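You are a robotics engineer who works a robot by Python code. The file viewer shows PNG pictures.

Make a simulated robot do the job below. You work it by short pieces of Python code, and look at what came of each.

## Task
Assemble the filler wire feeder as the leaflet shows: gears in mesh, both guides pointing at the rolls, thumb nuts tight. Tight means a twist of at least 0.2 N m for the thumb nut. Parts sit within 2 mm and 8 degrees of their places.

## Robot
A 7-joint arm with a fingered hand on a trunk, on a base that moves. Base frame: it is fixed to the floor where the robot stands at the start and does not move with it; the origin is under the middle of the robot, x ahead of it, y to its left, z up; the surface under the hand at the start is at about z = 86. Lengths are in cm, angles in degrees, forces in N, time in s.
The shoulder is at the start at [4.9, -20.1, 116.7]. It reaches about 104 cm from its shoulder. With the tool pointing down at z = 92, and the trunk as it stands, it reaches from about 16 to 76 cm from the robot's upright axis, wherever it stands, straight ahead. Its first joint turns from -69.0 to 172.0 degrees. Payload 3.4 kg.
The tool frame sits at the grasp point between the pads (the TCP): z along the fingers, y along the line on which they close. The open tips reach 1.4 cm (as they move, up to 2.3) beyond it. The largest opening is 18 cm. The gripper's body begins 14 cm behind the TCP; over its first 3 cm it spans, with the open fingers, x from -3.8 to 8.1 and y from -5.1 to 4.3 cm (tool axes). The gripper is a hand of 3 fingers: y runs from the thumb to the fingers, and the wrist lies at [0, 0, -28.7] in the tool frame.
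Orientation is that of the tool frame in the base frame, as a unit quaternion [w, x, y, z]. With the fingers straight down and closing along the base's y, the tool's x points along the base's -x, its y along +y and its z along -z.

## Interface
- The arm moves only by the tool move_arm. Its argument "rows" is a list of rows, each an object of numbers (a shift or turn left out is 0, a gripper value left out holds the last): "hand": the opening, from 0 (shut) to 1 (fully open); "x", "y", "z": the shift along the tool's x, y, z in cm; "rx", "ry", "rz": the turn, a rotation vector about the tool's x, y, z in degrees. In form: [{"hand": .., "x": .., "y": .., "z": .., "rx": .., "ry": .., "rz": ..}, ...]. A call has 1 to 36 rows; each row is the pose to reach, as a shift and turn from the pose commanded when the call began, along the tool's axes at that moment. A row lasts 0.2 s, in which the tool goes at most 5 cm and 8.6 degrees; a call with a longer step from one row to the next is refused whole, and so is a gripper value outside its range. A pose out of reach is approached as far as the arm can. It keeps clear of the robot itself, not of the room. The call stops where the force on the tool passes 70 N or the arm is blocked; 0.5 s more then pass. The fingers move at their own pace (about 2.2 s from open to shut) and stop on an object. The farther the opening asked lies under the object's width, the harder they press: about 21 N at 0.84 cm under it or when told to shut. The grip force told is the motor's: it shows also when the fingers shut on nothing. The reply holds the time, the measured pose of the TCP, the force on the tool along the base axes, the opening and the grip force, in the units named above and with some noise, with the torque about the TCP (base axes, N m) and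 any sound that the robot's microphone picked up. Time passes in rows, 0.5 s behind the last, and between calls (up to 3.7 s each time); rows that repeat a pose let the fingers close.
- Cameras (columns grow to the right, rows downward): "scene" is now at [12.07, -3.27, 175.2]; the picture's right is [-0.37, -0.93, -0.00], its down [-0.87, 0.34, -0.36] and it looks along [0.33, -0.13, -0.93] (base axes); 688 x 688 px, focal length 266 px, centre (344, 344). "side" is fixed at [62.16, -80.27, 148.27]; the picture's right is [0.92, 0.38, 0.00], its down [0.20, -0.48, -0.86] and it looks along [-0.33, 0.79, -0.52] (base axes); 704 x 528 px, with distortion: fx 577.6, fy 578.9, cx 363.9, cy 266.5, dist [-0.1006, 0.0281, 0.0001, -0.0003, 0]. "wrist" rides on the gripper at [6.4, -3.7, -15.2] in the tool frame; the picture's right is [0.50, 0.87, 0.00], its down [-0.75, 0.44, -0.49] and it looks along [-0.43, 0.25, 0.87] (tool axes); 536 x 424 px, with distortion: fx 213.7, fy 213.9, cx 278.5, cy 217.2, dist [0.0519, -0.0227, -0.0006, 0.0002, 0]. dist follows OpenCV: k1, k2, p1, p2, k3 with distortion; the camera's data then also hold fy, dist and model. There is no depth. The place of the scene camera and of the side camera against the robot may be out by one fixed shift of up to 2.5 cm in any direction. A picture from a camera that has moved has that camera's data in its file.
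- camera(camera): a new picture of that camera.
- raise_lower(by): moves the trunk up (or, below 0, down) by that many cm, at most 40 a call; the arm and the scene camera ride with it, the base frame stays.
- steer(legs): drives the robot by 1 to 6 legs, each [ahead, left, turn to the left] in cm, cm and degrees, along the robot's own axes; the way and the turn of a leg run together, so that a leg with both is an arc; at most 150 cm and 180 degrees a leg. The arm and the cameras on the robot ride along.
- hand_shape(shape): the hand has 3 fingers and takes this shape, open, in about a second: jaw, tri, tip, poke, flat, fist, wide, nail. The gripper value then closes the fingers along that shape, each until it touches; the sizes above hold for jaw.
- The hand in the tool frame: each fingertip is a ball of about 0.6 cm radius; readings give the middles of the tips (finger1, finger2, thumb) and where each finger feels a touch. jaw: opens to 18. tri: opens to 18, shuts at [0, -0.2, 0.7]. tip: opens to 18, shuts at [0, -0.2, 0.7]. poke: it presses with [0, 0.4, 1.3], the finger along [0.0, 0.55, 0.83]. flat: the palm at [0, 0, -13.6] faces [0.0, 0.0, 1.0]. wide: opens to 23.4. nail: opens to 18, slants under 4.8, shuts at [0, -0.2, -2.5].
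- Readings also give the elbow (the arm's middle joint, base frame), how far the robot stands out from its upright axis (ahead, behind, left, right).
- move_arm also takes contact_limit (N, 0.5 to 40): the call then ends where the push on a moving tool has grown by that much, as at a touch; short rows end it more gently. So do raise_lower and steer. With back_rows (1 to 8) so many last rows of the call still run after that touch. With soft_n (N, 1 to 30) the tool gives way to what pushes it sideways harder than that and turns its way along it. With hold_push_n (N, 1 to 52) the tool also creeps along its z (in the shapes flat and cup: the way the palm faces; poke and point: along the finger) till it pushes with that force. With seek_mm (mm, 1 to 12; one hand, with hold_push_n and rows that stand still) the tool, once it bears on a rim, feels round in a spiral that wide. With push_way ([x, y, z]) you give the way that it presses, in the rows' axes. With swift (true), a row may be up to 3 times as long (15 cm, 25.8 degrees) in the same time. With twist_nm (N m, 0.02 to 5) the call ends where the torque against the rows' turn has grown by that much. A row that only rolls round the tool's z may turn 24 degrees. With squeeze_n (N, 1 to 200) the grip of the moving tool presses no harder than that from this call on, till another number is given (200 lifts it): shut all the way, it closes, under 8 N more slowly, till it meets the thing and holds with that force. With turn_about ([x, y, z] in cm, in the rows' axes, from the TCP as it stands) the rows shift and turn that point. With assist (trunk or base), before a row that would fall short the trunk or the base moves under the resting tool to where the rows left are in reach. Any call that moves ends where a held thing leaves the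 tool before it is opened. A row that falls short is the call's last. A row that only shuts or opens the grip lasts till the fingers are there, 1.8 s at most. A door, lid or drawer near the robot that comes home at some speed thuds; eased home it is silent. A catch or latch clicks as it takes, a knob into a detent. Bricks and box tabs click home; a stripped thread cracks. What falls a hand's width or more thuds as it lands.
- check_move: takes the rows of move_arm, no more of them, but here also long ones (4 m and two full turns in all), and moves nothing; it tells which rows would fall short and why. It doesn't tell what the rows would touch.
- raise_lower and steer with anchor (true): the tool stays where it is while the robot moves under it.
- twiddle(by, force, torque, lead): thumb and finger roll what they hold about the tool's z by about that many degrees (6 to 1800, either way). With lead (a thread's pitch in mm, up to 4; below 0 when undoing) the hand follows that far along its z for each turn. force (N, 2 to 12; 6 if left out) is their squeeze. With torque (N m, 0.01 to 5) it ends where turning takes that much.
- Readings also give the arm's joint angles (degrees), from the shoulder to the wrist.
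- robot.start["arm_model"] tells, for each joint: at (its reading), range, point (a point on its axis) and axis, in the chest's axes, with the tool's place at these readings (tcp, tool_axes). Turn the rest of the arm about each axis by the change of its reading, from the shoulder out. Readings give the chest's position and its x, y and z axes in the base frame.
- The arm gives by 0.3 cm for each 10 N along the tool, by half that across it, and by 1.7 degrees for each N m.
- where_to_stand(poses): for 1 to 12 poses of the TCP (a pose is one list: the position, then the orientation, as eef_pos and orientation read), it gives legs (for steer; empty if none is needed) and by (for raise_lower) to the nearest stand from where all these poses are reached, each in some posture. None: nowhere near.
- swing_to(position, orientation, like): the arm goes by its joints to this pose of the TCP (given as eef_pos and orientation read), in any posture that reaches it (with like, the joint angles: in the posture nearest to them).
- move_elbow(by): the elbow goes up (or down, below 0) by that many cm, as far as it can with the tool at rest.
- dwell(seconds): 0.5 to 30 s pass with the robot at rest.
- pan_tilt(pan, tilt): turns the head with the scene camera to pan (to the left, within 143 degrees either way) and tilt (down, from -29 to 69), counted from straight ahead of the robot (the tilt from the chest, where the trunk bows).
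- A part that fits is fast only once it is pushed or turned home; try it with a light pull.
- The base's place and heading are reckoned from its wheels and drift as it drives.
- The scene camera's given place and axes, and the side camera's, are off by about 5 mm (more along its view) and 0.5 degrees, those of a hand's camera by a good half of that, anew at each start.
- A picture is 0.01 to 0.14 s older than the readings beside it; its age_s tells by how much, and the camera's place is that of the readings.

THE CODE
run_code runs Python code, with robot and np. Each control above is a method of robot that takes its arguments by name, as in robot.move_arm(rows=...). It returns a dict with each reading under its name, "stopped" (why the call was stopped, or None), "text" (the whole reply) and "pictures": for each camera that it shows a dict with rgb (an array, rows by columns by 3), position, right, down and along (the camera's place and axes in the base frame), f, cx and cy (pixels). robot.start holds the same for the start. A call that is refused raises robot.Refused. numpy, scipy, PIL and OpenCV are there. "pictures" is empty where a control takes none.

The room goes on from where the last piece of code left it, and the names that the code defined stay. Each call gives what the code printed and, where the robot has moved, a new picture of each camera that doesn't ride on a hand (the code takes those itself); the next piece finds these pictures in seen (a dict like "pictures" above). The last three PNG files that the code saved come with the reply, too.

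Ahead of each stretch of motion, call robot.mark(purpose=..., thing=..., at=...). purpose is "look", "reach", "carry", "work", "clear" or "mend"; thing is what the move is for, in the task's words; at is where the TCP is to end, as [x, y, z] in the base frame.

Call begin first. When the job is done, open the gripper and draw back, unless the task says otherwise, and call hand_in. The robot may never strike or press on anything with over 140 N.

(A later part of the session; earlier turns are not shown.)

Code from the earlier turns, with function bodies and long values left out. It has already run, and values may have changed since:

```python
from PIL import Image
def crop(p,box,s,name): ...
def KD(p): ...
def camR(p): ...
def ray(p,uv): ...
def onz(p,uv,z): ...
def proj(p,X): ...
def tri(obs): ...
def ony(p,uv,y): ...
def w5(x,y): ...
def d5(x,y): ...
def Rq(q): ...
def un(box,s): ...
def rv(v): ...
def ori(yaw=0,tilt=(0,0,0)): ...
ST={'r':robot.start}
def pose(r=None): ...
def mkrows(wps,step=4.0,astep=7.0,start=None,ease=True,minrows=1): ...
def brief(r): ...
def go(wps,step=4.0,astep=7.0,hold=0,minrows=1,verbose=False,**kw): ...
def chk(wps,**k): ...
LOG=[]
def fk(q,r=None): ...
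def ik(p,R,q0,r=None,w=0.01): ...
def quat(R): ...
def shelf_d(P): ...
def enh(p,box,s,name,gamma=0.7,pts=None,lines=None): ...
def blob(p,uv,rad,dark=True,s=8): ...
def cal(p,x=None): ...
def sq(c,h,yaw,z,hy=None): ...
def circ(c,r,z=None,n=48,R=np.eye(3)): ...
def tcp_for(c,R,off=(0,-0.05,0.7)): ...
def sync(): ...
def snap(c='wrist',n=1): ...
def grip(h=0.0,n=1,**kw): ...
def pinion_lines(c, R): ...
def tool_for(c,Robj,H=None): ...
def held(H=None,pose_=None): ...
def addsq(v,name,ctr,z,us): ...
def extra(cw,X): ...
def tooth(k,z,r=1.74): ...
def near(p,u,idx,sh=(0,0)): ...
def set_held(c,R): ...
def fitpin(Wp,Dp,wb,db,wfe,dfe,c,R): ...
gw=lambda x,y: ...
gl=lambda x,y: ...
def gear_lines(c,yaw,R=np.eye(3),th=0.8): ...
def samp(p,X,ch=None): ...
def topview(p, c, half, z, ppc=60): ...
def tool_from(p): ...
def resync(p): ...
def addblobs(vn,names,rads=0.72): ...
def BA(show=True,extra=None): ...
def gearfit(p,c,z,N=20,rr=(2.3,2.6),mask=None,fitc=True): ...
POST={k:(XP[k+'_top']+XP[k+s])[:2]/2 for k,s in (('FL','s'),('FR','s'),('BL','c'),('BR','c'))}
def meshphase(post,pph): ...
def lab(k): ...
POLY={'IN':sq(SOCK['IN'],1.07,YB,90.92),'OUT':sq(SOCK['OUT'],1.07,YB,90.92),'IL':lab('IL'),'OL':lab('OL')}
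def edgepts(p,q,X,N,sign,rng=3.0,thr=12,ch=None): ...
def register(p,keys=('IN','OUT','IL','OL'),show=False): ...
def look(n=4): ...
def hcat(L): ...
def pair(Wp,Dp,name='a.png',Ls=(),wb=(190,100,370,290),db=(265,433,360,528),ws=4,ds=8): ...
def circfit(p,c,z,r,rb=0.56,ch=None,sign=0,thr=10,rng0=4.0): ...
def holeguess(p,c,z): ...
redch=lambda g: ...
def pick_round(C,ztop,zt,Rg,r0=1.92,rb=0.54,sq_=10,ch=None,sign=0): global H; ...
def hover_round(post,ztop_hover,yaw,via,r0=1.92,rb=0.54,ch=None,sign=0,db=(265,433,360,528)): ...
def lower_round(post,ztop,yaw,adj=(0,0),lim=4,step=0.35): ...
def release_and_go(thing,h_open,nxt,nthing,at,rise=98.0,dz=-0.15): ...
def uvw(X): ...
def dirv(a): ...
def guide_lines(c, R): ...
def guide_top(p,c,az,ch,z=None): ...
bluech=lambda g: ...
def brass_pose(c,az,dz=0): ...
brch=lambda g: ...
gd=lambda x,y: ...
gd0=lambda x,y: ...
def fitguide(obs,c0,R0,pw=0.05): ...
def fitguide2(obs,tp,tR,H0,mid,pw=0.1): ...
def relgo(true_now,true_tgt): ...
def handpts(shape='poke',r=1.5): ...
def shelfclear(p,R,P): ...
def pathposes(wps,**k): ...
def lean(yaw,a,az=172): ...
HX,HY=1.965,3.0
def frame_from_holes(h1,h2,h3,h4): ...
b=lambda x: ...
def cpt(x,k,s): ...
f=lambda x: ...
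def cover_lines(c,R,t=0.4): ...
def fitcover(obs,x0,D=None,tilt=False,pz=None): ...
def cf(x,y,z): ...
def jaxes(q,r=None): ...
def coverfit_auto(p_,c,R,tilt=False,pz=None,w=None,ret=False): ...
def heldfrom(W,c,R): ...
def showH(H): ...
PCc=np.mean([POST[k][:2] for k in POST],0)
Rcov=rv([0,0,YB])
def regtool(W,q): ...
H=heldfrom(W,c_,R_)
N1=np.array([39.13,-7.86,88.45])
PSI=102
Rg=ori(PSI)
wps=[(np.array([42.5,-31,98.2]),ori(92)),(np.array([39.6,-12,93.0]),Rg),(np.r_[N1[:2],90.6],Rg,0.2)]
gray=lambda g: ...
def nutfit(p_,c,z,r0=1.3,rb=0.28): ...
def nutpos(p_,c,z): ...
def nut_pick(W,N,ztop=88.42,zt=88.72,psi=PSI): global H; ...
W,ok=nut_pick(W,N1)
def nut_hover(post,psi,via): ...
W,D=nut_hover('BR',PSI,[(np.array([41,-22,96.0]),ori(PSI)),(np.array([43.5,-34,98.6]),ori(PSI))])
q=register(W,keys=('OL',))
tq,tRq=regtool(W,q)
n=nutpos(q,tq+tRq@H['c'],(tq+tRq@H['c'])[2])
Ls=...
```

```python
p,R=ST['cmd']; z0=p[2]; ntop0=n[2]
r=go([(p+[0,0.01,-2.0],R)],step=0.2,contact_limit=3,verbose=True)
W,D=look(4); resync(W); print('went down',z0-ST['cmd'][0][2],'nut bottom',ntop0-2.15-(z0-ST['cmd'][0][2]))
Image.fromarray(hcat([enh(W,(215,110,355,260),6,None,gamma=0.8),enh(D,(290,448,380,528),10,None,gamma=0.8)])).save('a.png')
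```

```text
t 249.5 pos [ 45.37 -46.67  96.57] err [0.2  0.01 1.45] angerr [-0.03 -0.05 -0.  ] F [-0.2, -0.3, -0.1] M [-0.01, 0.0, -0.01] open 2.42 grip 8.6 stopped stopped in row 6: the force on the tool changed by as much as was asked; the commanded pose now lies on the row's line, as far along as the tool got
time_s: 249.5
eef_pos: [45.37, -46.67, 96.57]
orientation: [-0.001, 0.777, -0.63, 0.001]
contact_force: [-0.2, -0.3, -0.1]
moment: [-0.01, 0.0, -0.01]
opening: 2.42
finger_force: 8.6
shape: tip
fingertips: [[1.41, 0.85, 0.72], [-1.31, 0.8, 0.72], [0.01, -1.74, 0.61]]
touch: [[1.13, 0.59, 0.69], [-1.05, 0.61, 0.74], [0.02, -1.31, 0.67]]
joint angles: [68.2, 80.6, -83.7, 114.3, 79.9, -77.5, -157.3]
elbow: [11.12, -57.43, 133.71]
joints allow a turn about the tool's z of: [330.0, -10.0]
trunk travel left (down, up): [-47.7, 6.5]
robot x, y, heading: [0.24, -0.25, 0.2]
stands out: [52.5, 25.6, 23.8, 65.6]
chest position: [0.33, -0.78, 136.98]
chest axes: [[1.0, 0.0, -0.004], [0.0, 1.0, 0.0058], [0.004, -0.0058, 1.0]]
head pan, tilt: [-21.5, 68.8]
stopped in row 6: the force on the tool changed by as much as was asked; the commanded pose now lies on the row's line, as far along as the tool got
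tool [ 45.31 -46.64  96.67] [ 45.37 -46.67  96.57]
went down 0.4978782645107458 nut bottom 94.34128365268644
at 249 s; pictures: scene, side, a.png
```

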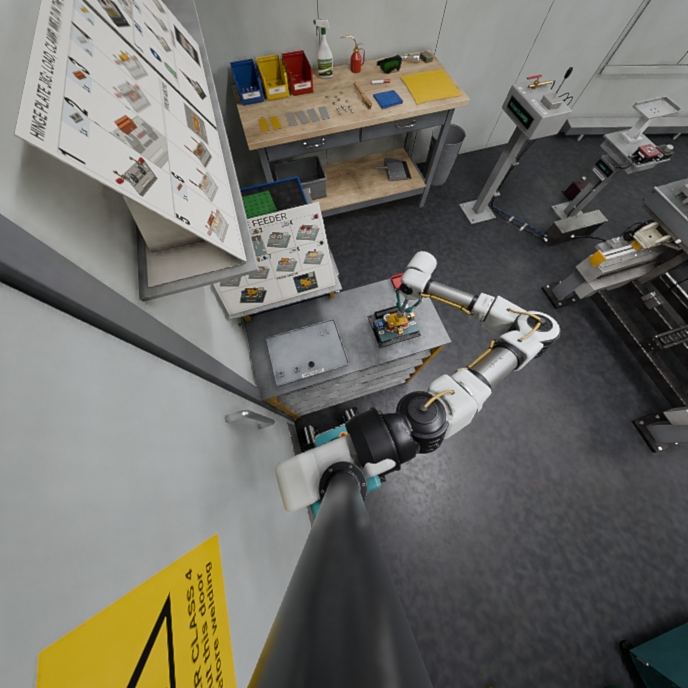

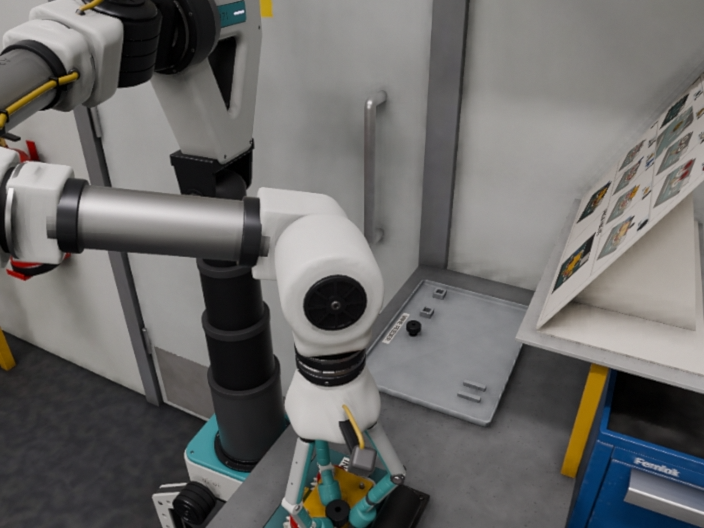

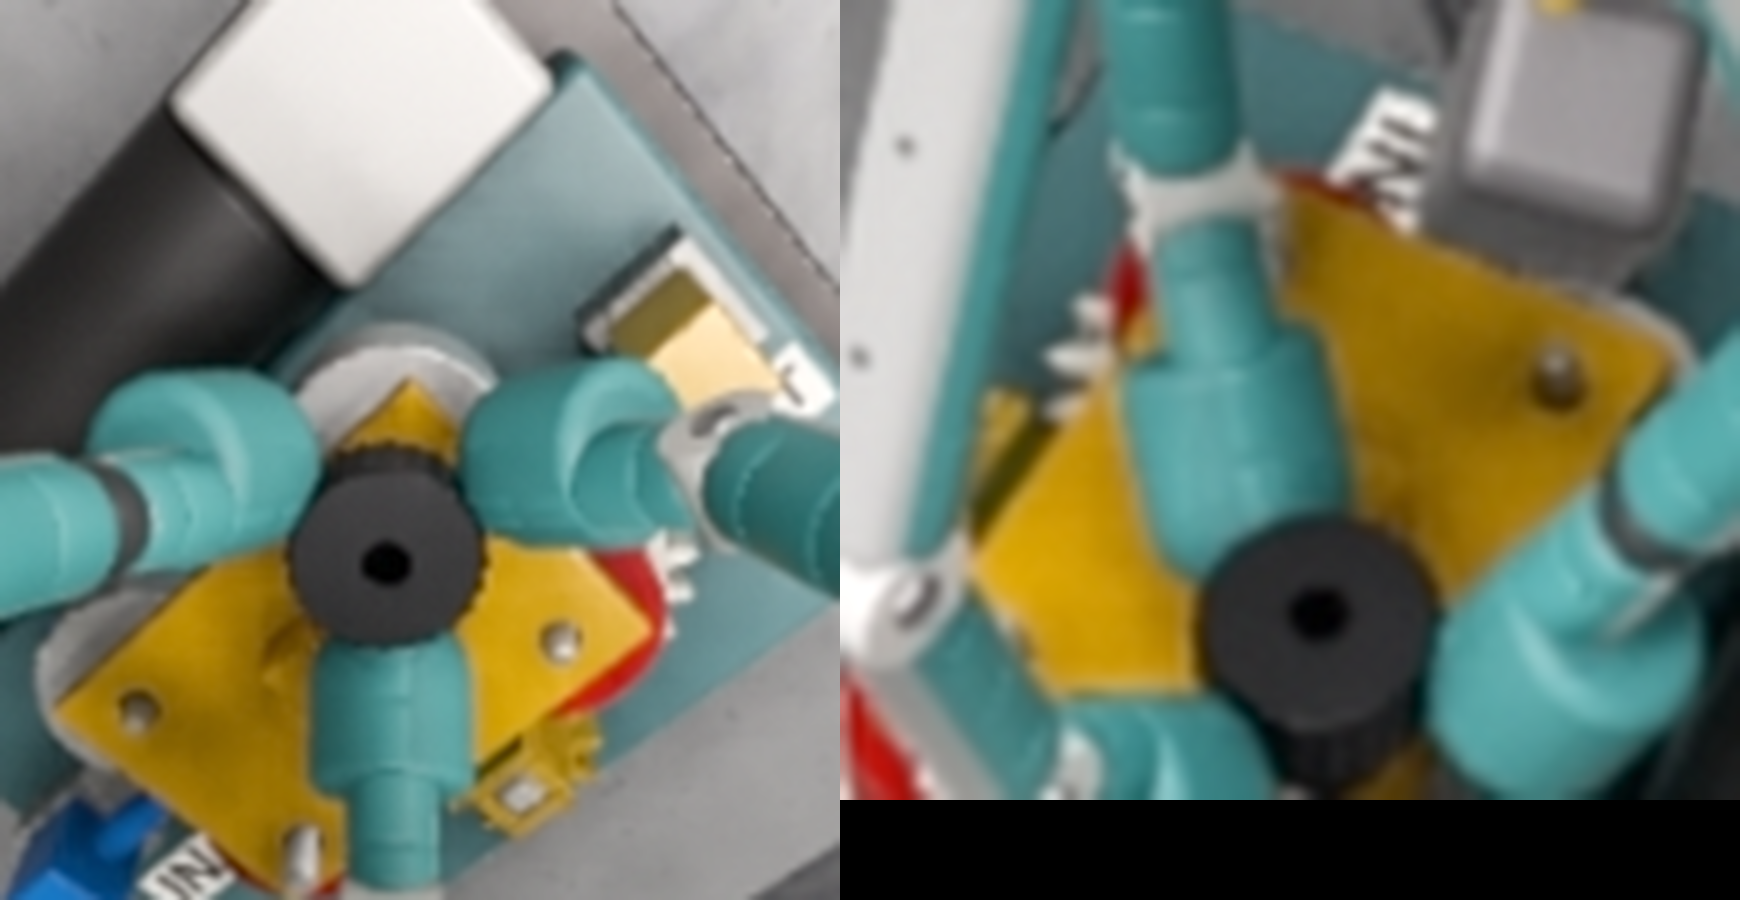

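```python
def nut_vs_stud(W,post,ztop=None):
    tp,tR=tool_from(W)
    c_,R_=coverfit_auto(W,np.r_[PCc,93.22],Rcov,pz=0.03)
    s={'BR':(1,-1),'FL':(-1,1)}[post]; st=c_+R_@[s[0]*HX,s[1]*HY,0]
    c=tp+tR@H['c']; n=nutpos(W,c,c[2]); print('nut',n,'hole',st,'diff',n-st,'nut in tool',tR.T@(n-tp))
    return n,st,c_,R_
n,st,c_,R_=nut_vs_stud(W,'BR')
Ls=[circ(n,1.3),circ(n,1.3,n[2]-.95),circ(n,0.65,n[2]-2.15),circ(n,0.32)]+cover_lines(c_,R_)+[circ(c_+R_@[s[0]*HX,s[1]*HY,z-93.2],0.25) for s,z in(((-1,1),94.4),((1,-1),94.4),((-1,-1),93.6),((1,1),93.6))]
Image.fromarray(enh(W,(215,160,335,265),9,None,gamma=0.8,lines=[proj(cal(W),l) for l in Ls])).save('a.png')
Wh=[p_ for p_ in LOG if p_['cam']=='wrist'][-2]; nut_vs_stud(Wh,'BR');
```

```text
coverfit [ 0.03  0.19  0.    0.01  0.   -0.04 -0.05] n 67 mad 0.19
nut [ 45.44 -46.58  96.51] hole [ 45.26 -46.53  93.22] diff [ 0.18 -0.05  3.28] nut in tool [-0.03 -0.14  0.16]
coverfit [ 0.08  0.15  0.01  0.    0.    0.37 -0.04] n 69 mad 0.2
nut [ 45.34 -46.66  96.98] hole [ 45.33 -46.56  93.23] diff [ 0.01 -0.1   3.76] nut in tool [-0.05 -0.14  0.16]
at 249 s; pictures: a.png
```

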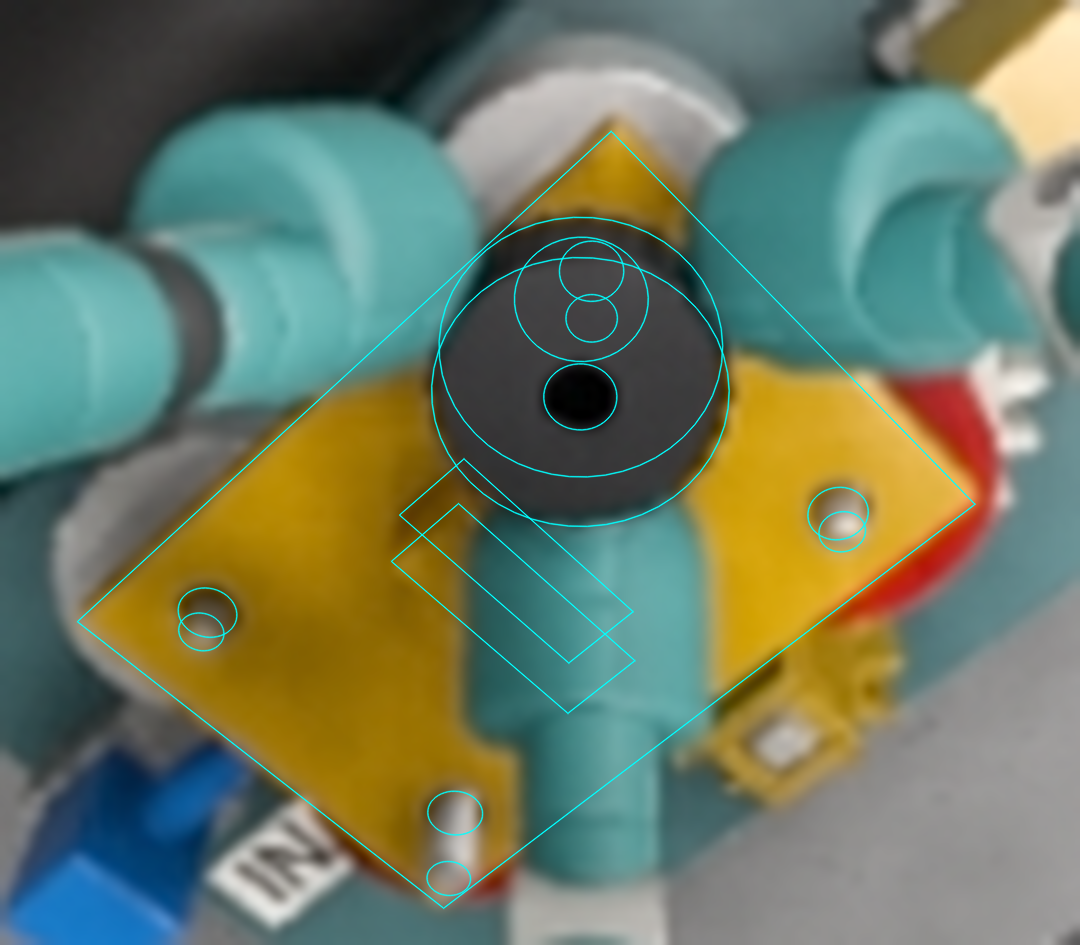

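```python
p,R=ST['cmd']; z0=p[2]
r=go([(p+[-0.17,0.04,0.05],R),(p+[-0.18,0.04,-1.2],R)],step=0.15,contact_limit=3,verbose=True)
W,D=look(4); resync(W); print('went down',z0-ST['cmd'][0][2])
n,st,c_,R_=nut_vs_stud(W,'BR')
Image.fromarray(hcat([enh(W,(215,110,355,260),6,None,gamma=0.8),enh(D,(290,448,380,528),10,None,gamma=0.8)])).save('a.png')
```

```text
t 252.1 pos [ 45.08 -46.68  95.85] err [-0.08 -0.06  0.43] angerr [-0.01  0.03 -0.01] F [-1.7, -0.3, 0.4] M [-0.02, 0.0, 0.01] open 2.28 grip 8.2 stopped stopped in row 11: the force on the tool changed by as much as was asked; the commanded pose now lies on the row's line, as far along as the tool got
time_s: 252.1
eef_pos: [45.08, -46.68, 95.85]
orientation: [-0.001, 0.777, -0.63, 0.001]
contact_force: [-1.7, -0.3, 0.4]
moment: [-0.02, 0.0, 0.01]
opening: 2.28
finger_force: 8.2
shape: tip
fingertips: [[1.41, 0.85, 0.72], [-1.41, 0.84, 0.72], [-0.05, -1.89, 0.72]]
touch: [[1.08, 0.58, 0.72], [-0.97, 0.58, 0.71], [0.0, -1.42, 0.7]]
joint angles: [67.2, 80.6, -84.0, 114.4, 79.1, -76.4, -157.0]
elbow: [10.75, -57.53, 134.04]
joints allow a turn about the tool's z of: [330.0, -10.0]
trunk travel left (down, up): [-47.7, 6.5]
robot x, y, heading: [0.23, -0.25, 0.2]
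stands out: [52.2, 25.6, 23.8, 65.6]
chest position: [0.31, -0.8, 136.98]
chest axes: [[1.0, 0.0, -0.0038], [0.0, 1.0, 0.0059], [0.0038, -0.0059, 1.0]]
head pan, tilt: [-21.5, 68.8]
stopped in row 11: the force on the tool changed by as much as was asked; the commanded pose now lies on the row's line, as far along as the tool got
tool [ 45.1  -46.69  95.82] [ 45.08 -46.68  95.85]
went down 0.7850706316860254
coverfit [ 0.08  0.02  0.    0.    0.    0.24 -0.04] n 68 mad 0.15
nut [ 45.24 -46.62  95.66] hole [ 45.33 -46.69  93.22] diff [-0.09  0.07  2.43] nut in tool [-0.04 -0.15  0.16]
at 252 s; pictures: scene, side, a.png
```

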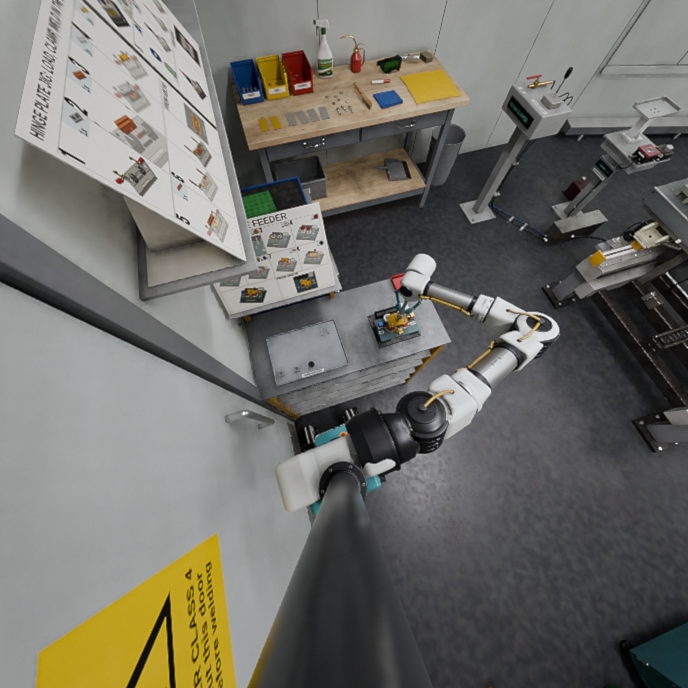

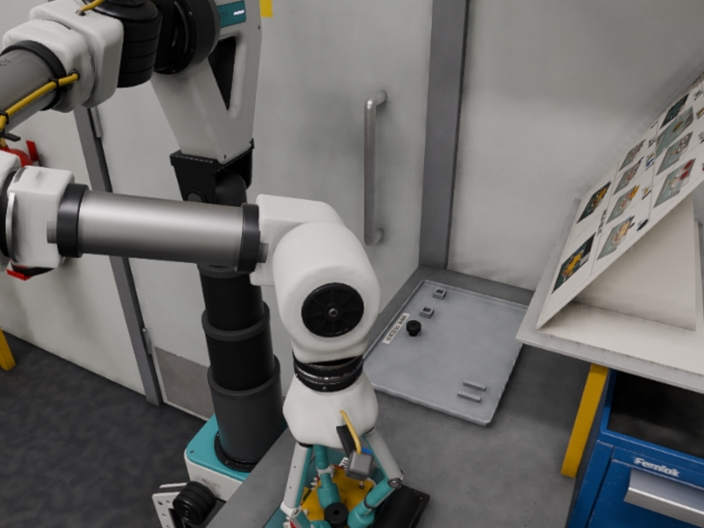

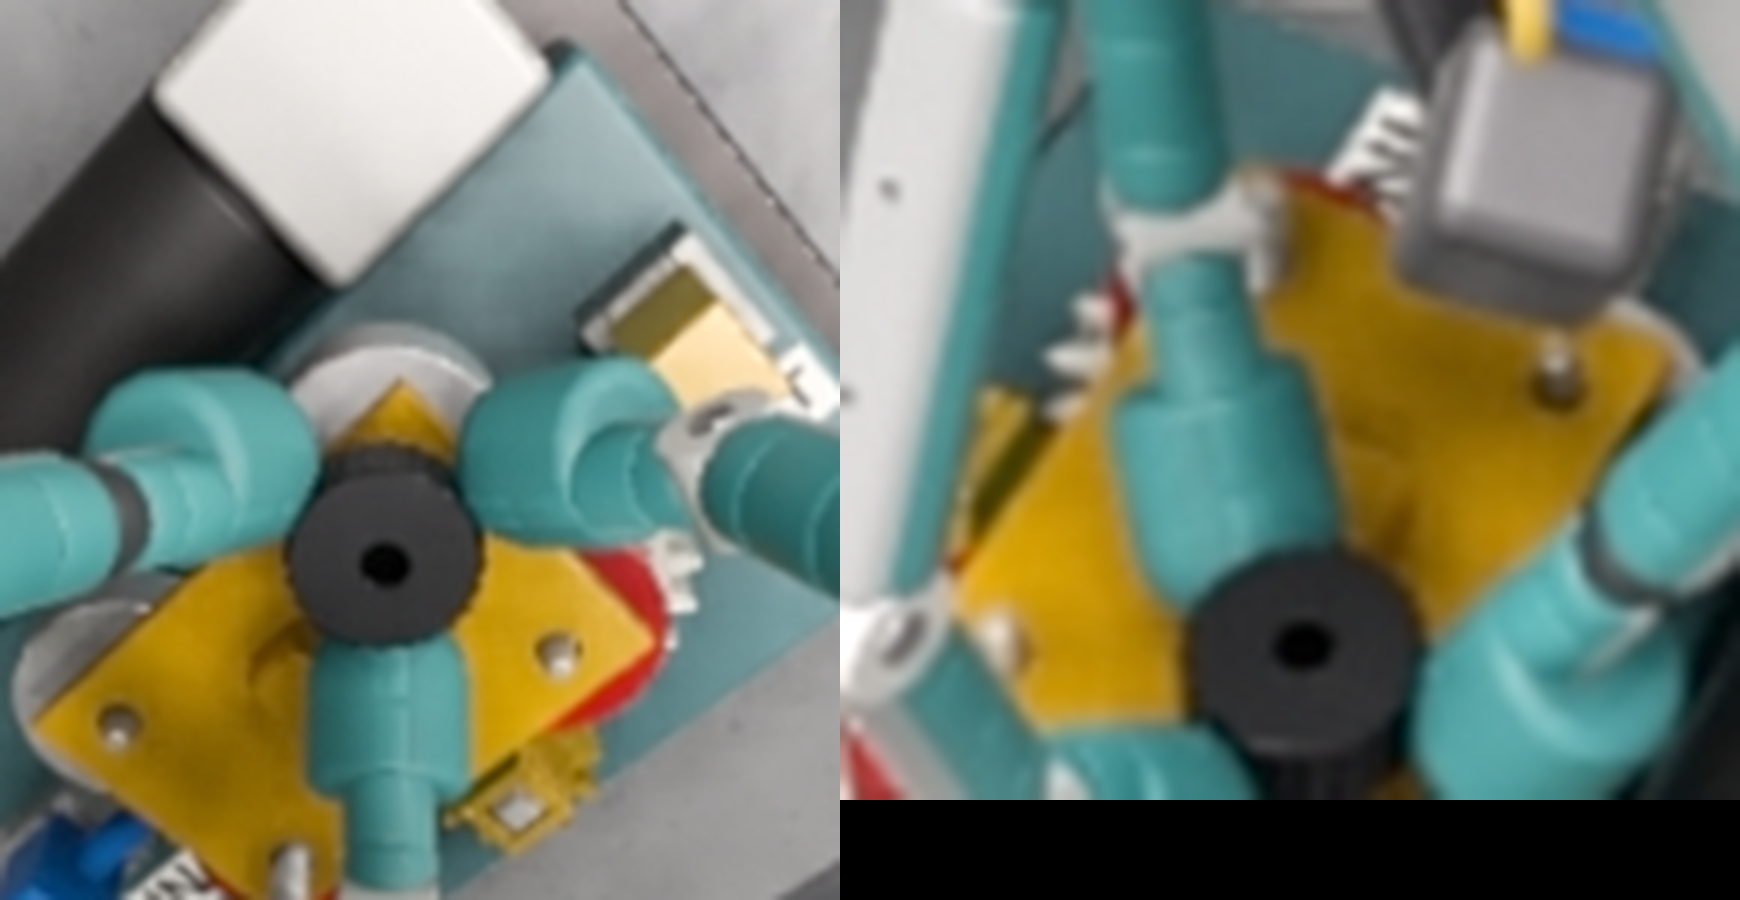

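```python
p,R=ST['cmd']; z0=p[2]
robot.mark(purpose="work",thing="thumb nut",at=[45.15,-46.7,95.55])
ang=np.cumsum([6,12]+[18]*15+[12,6])
rows=[{'rz':float(a)} for a in ang]
print(robot.check_move(rows=rows)['text'])
r=robot.move_arm(rows=rows,hold_push_n=3,twist_nm=0.15,turn_about=[-0.02,-0.11,0.7]); ST['r']=r; print(r['text'])
W,D=look(4); resync(W); print('went down',z0-ST['cmd'][0][2])
n,st,c_,R_=nut_vs_stud(W,'BR')
Image.fromarray(hcat([enh(W,(215,110,355,260),6,None,gamma=0.8),enh(D,(290,448,380,528),10,None,gamma=0.8)])).save('a.png')
```

```text
every row is in reach
fingertips at the last pose, as now bent (base frame): [[46.0, -47.9, 95.2], [43.5, -46.8, 95.2], [45.8, -45.0, 95.2]]
time_s: 256.5
eef_pos: [45.14, -46.78, 95.61]
orientation: [-0.003, 0.979, -0.206, 0.0]
contact_force: [-1.2, -0.6, 3.3]
moment: [-0.01, 0.07, 0.01]
opening: 2.34
finger_force: 8.1
shape: tip
fingertips: [[1.41, 0.85, 0.72], [-1.41, 0.84, 0.72], [0.03, -1.62, 0.73]]
touch: [[0.99, 0.56, 0.65], [-1.11, 0.56, 0.73], [0.04, -1.31, 0.77]]
joint angles: [52.5, 79.6, -67.5, 113.7, 78.1, -79.2, 147.7]
elbow: [10.5, -57.44, 132.27]
joints allow a turn about the tool's z of: [20.0, -320.0]
trunk travel left (down, up): [-47.7, 6.5]
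robot x, y, heading: [0.24, -0.25, 0.2]
stands out: [55.0, 25.6, 23.8, 65.7]
chest position: [0.21, -0.85, 137.11]
chest axes: [[1.0, 0.0, -0.0036], [0.0, 1.0, 0.0061], [0.0036, -0.0061, 1.0]]
head pan, tilt: [-21.5, 68.8]
tool [ 45.13 -46.7   95.63] [ 45.14 -46.78  95.61]
went down 0.21257238360003328
coverfit [ 0.02  0.11 -0.    0.   -0.    0.46 -0.01] n 37 mad 0.13
nut [ 45.07 -46.52  95.47] hole [ 45.27 -46.59  93.22] diff [-0.21  0.06  2.25] nut in tool [-0.13 -0.13  0.16]
at 257 s; pictures: scene, side, a.png
```

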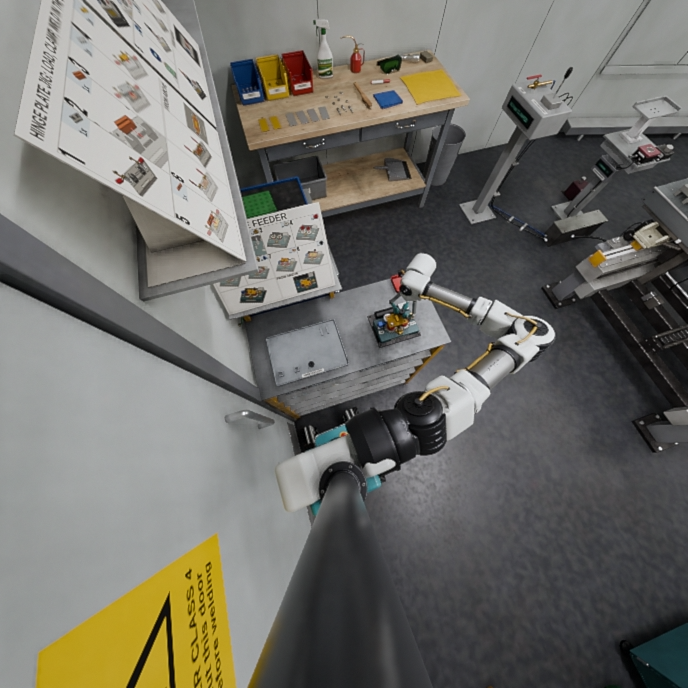

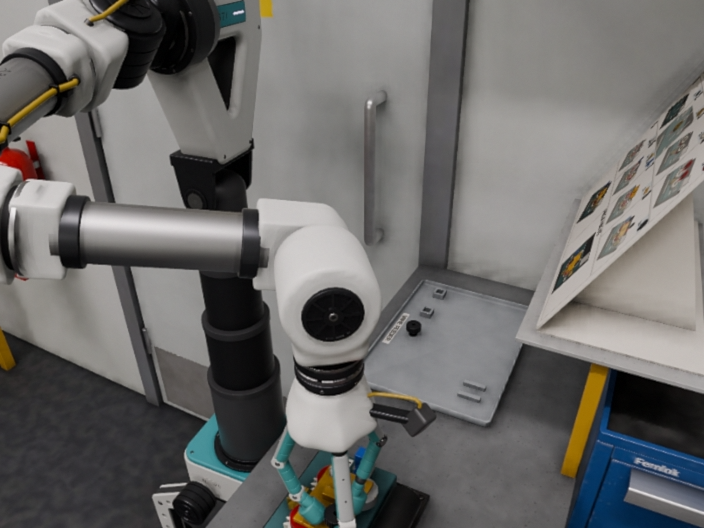

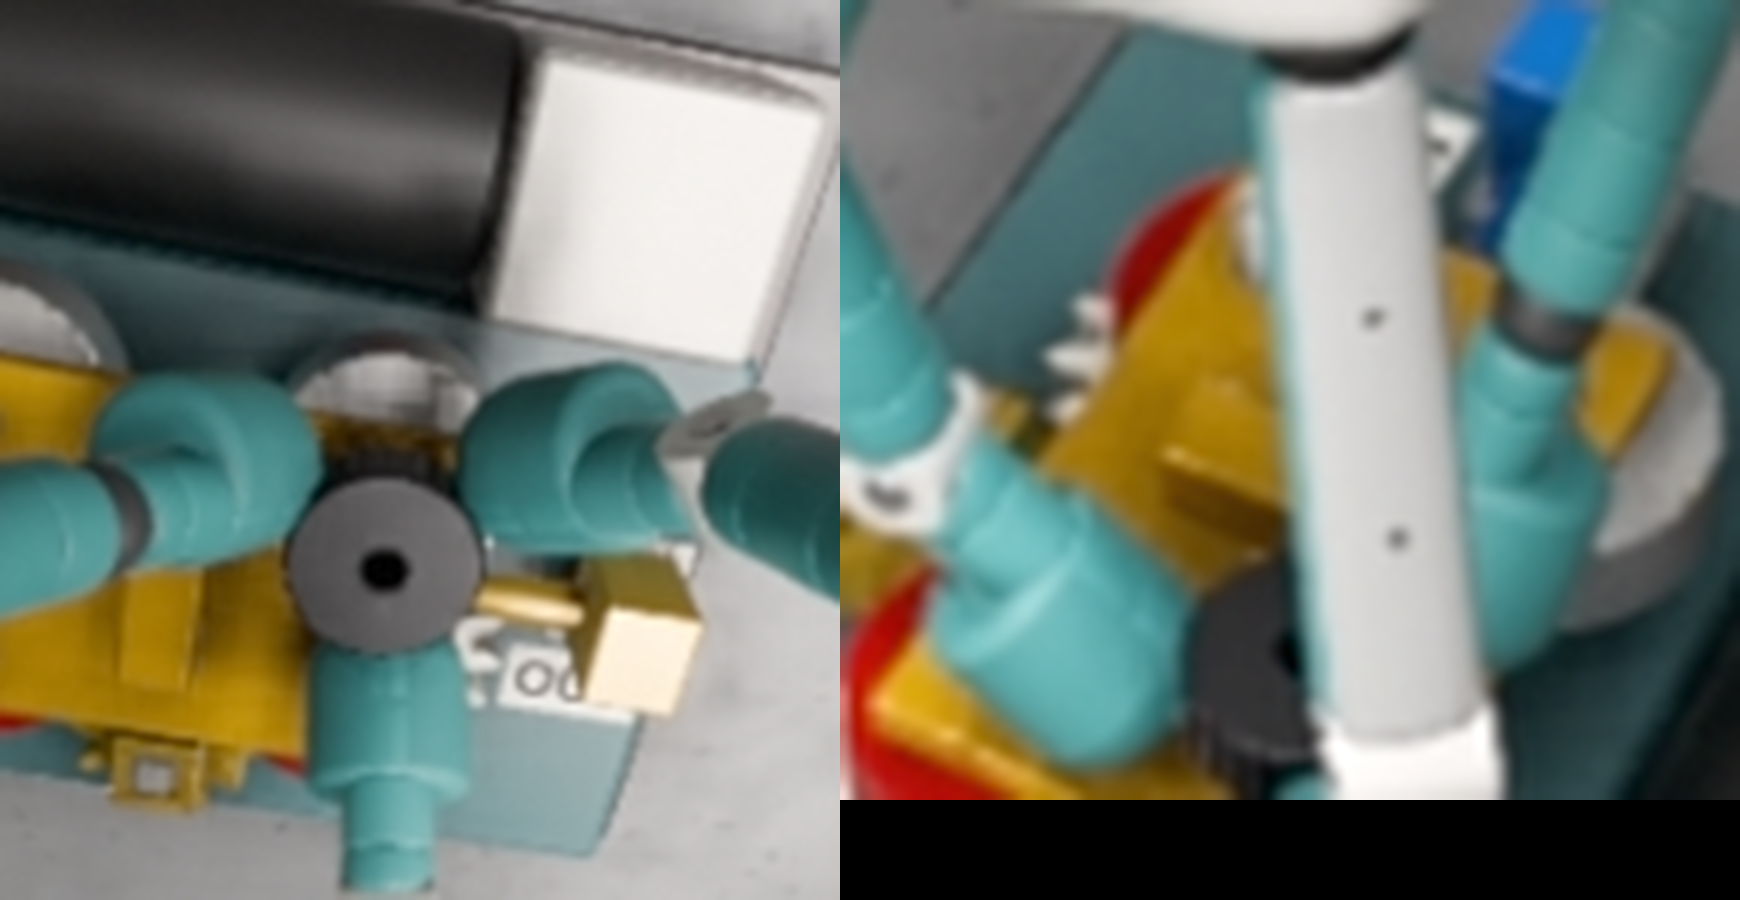

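```python
p,R=ST['cmd']
r=go([(p+[0,0,0.02],R,0.16),(p+[0.02,0,0.38],R,0.165)],step=0.2,minrows=2)
W0=snap('wrist',4); resync(W0); z0=ST['cmd'][0][2]; nut_vs_stud(W0,'BR')
r=robot.twiddle(by=1440,force=8,torque=0.3,lead=0.8); ST['r']=r; print(r['text'])
W,D=look(4); resync(W); print('went down',z0-ST['cmd'][0][2])
Image.fromarray(hcat([enh(W,(215,110,355,260),6,None,gamma=0.8),enh(D,(290,448,380,528),10,None,gamma=0.8)])).save('a.png')
```

```text
t 258.0 pos [ 45.21 -46.74  95.99] err [ 0.06  0.   -0.01] angerr [-0.02  0.13  0.29] F [0.5, -0.4, 0.3] M [0.02, 0.04, 0.02] open 2.96 grip 0.0 stopped None
tool [ 45.33 -46.6   95.97] [ 45.21 -46.74  95.99]
coverfit [ 0.13  0.22  0.    0.    0.    0.18 -0.02] n 38 mad 0.13
nut [ 45.37 -46.45  95.81] hole [ 45.37 -46.49  93.22] diff [0.   0.05 2.59] nut in tool [-0.02 -0.16  0.16]
time_s: 327.9
eef_pos: [45.04, -46.67, 95.9]
orientation: [-0.006, 0.973, -0.23, 0.005]
contact_force: [-0.1, 0.2, 0.9]
mean force: [0.12, -0.26, -0.27]
moment: [0.01, -0.01, -0.04]
opening: 7.69
finger_force: 0.0
shape: tip
fingertips: [[3.9, 2.32, 0.68], [-3.97, 2.2, 0.71], [0.04, -4.51, 0.64]]
joint angles: [18.7, 71.9, -26.5, 114.1, 71.3, -89.9, 147.6]
elbow: [8.85, -56.27, 125.73]
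trunk travel left (down, up): [-47.7, 6.6]
robot x, y, heading: [0.24, -0.25, 0.2]
stands out: [54.8, 25.6, 23.8, 65.1]
chest position: [0.3, -0.82, 137.14]
chest axes: [[1.0, 0.0, -0.004], [0.0, 1.0, 0.0059], [0.004, -0.0059, 1.0]]
head pan, tilt: [-21.5, 68.8]
fingers rolled: 900.0
strokes: 6
tool [ 45.11 -46.8   95.98] [ 45.04 -46.67  95.9 ]
went down 0.04052935291750259
at 328 s; pictures: scene, side, a.png
```

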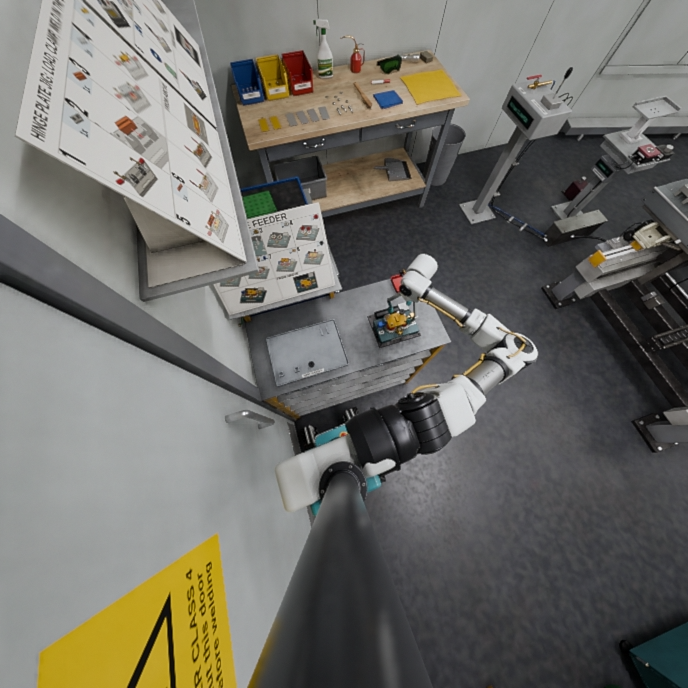

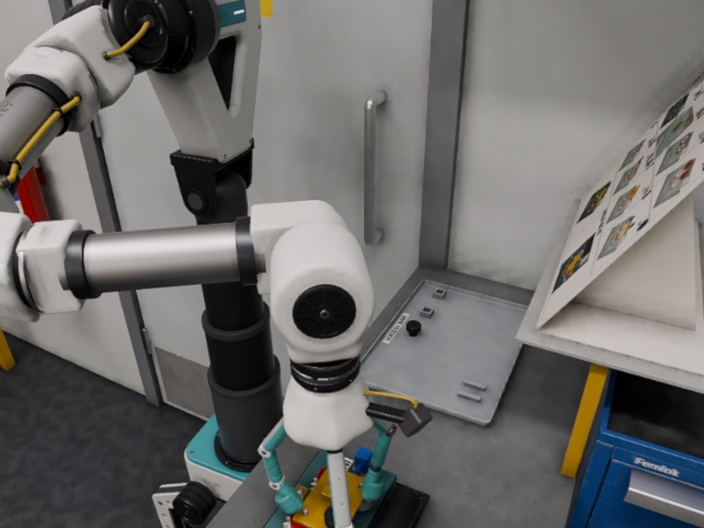

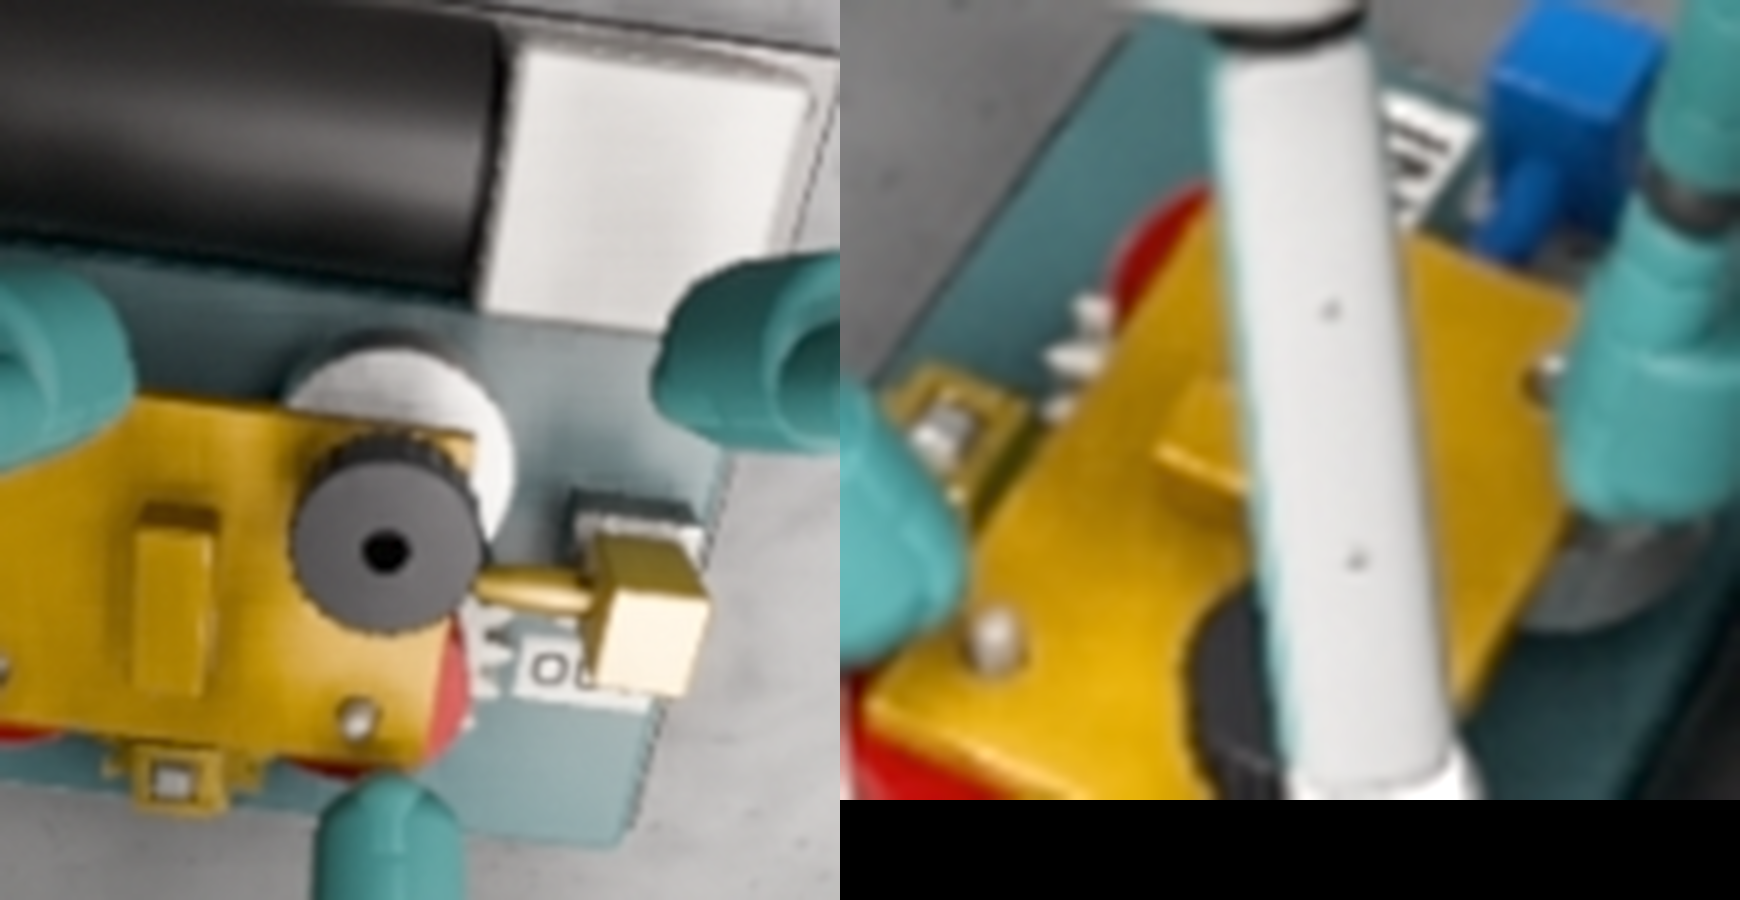

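```python
print({k:v for k,v in r.items() if k not in('pictures','text')})
def nut_height(W,post):
    c_,R_=coverfit_auto(W,np.r_[PCc,93.22],Rcov,pz=0.03)
    s={'BR':(1,-1),'FL':(-1,1)}[post]; st=c_+R_@[s[0]*HX,s[1]*HY,0]
    q_=cal(W); u=blob(W,proj(q_,np.r_[st[:2],95.5])[0],6); o,d=ray(q_,u)
    t=((st-o)[:2]@d[:2])/(d[:2]@d[:2]); X=o+t*d; tp,tR=tool_from(W)
    print('nut top',X,'over cover',X[2]-c_[2],'miss',np.linalg.norm((X-st)[:2]),'in tool',tR.T@(X-tp)); return X,c_,R_
for w_ in [p_ for p_ in LOG if p_['cam']=='wrist'][-4:]: X,c_,R_=nut_height(w_,'BR')
sides=[p_ for p_ in LOG if p_['cam']=='side'][-3:]
Ls=[circ(np.r_[POST['BR'][:2],z],1.3) for z in (95.35,)]
Image.fromarray(hcat([enh(p_,(315,495,355,528),14,None,gamma=0.7,lines=[proj(cal(p_),l) for l in Ls]) for p_ in sides])).save('a.png')
```

```text
{'stopped': None, 'time_s': 327.9, 'eef_pos': [45.04, -46.67, 95.9], 'orientation': [-0.006, 0.973, -0.23, 0.005], 'contact_force': [-0.1, 0.2, 0.9], 'mean force': [0.12, -0.26, -0.27], 'moment': [0.01, -0.01, -0.04], 'opening': 7.69, 'finger_force': 0.0, 'shape': 'tip', 'fingertips': [[3.9, 2.32, 0.68], [-3.97, 2.2, 0.71], [0.04, -4.51, 0.64]], 'joint angles': [18.7, 71.9, -26.5, 114.1, 71.3, -89.9, 147.6], 'elbow': [8.85, -56.27, 125.73], 'trunk travel left (down, up)': [-47.7, 6.6], 'robot x, y, heading': [0.24, -0.25, 0.2], 'stands out': [54.8, 25.6, 23.8, 65.1], 'chest position': [0.3, -0.82, 137.14], 'chest axes': [[1.0, 0.0, -0.004], [0.0, 1.0, 0.0059], [0.004, -0.0059, 1.0]], 'head pan, tilt': [-21.5, 68.8], 'fingers rolled': 900.0, 'strokes': 6}
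coverfit [ 0.08  0.02  0.    0.    0.    0.24 -0.04] n 68 mad 0.15
nut top [ 45.31 -46.7   95.88] over cover 2.661226512501443 miss 0.020331090170572413 in tool [ 0.05 -0.21 -0.07]
coverfit [ 0.02  0.11 -0.    0.   -0.    0.46 -0.01] n 37 mad 0.13
nut top [ 45.27 -46.51  95.88] over cover 2.6642897234462737 miss 0.08343919690707058 in tool [ 0.05 -0.24 -0.25]
coverfit [ 0.13  0.22  0.    0.    0.    0.18 -0.02] n 38 mad 0.13
nut top [ 45.36 -46.45  95.79] over cover 2.572834586611691 miss 0.04625972653356386 in tool [-0.03 -0.15  0.18]
coverfit [ 0.04  0.02  0.25  0.    0.   -0.08 -0.02] n 55 mad 0.16
nut top [ 45.26 -46.63  95.66] over cover 2.188943637561792 miss 0.07824095190129411 in tool [ 0.05 -0.21  0.33]
at 328 s; pictures: a.png
```

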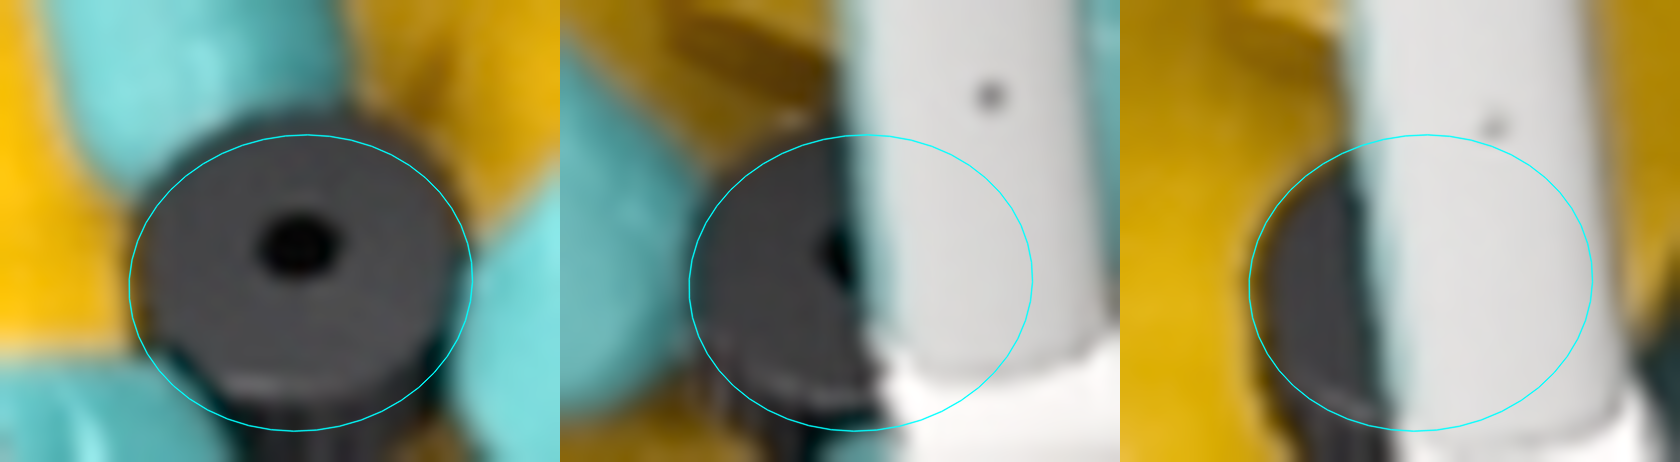

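```python
NA=[-0.02,-0.12,0.7]
def unwind(deg,h0,h1,dz=0.0,dxy=(0,0)):
    n=int(np.ceil(abs(deg)/23.5))+1; w=np.ones(n); w[0]=w[-1]=0.5; s=np.cumsum(w)/w.sum()
    p,R=ST['cmd']; d=R.T@np.r_[dxy,dz]
    rows=[{'rz':float(-deg*t),'hand':float(h0+(h1-h0)*min(1,t*1.4))} for t in s]
    # the shift goes in a last row that does not turn
    if np.linalg.norm(d)>0.04: rows.append({'rz':float(-deg),'x':float(d[0]),'y':float(d[1]),'z':float(d[2])})
    r=robot.move_arm(rows=rows,turn_about=NA); ST['r']=r; ST['hand']=h1; print('unwound',r['eef_pos'],r['joint angles'],r['stopped']); return r
robot.mark(purpose="work",thing="thumb nut",at=[45.15,-46.7,95.7])
r=unwind(290,0.43,0.175,dz=-0.2)
W=snap('wrist',4); resync(W); X,c_,R_=nut_height(W,'BR')
tp,tR=tool_from(W); print('nut in tool at 95.4',tR.T@(nutpos(W,X,95.42)-tp))
D=snap('side',4)
Image.fromarray(hcat([enh(W,(215,110,355,260),6,None,gamma=0.8),enh(D,(290,448,380,528),10,None,gamma=0.8,lines=[proj(cal(D),l) for l in Ls])])).save('a.png')
```

```text
unwound [44.88, -46.66, 95.64] [30.0, 76.9, -42.0, 114.3, 74.6, -83.8, -140.5] None
tool [ 44.98 -46.66  95.76] [ 44.88 -46.66  95.64]
coverfit [-0.06  0.11  0.    0.    0.   -0.09 -0.03] n 64 mad 0.17
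nut top [ 45.23 -46.59  95.5 ] over cover 2.2738076827077265 miss 0.07337095411118044 in tool [-0.1  -0.24  0.26]
nut in tool at 95.4 [-0.13 -0.22  0.34]
at 332 s; pictures: scene, side, a.png
```

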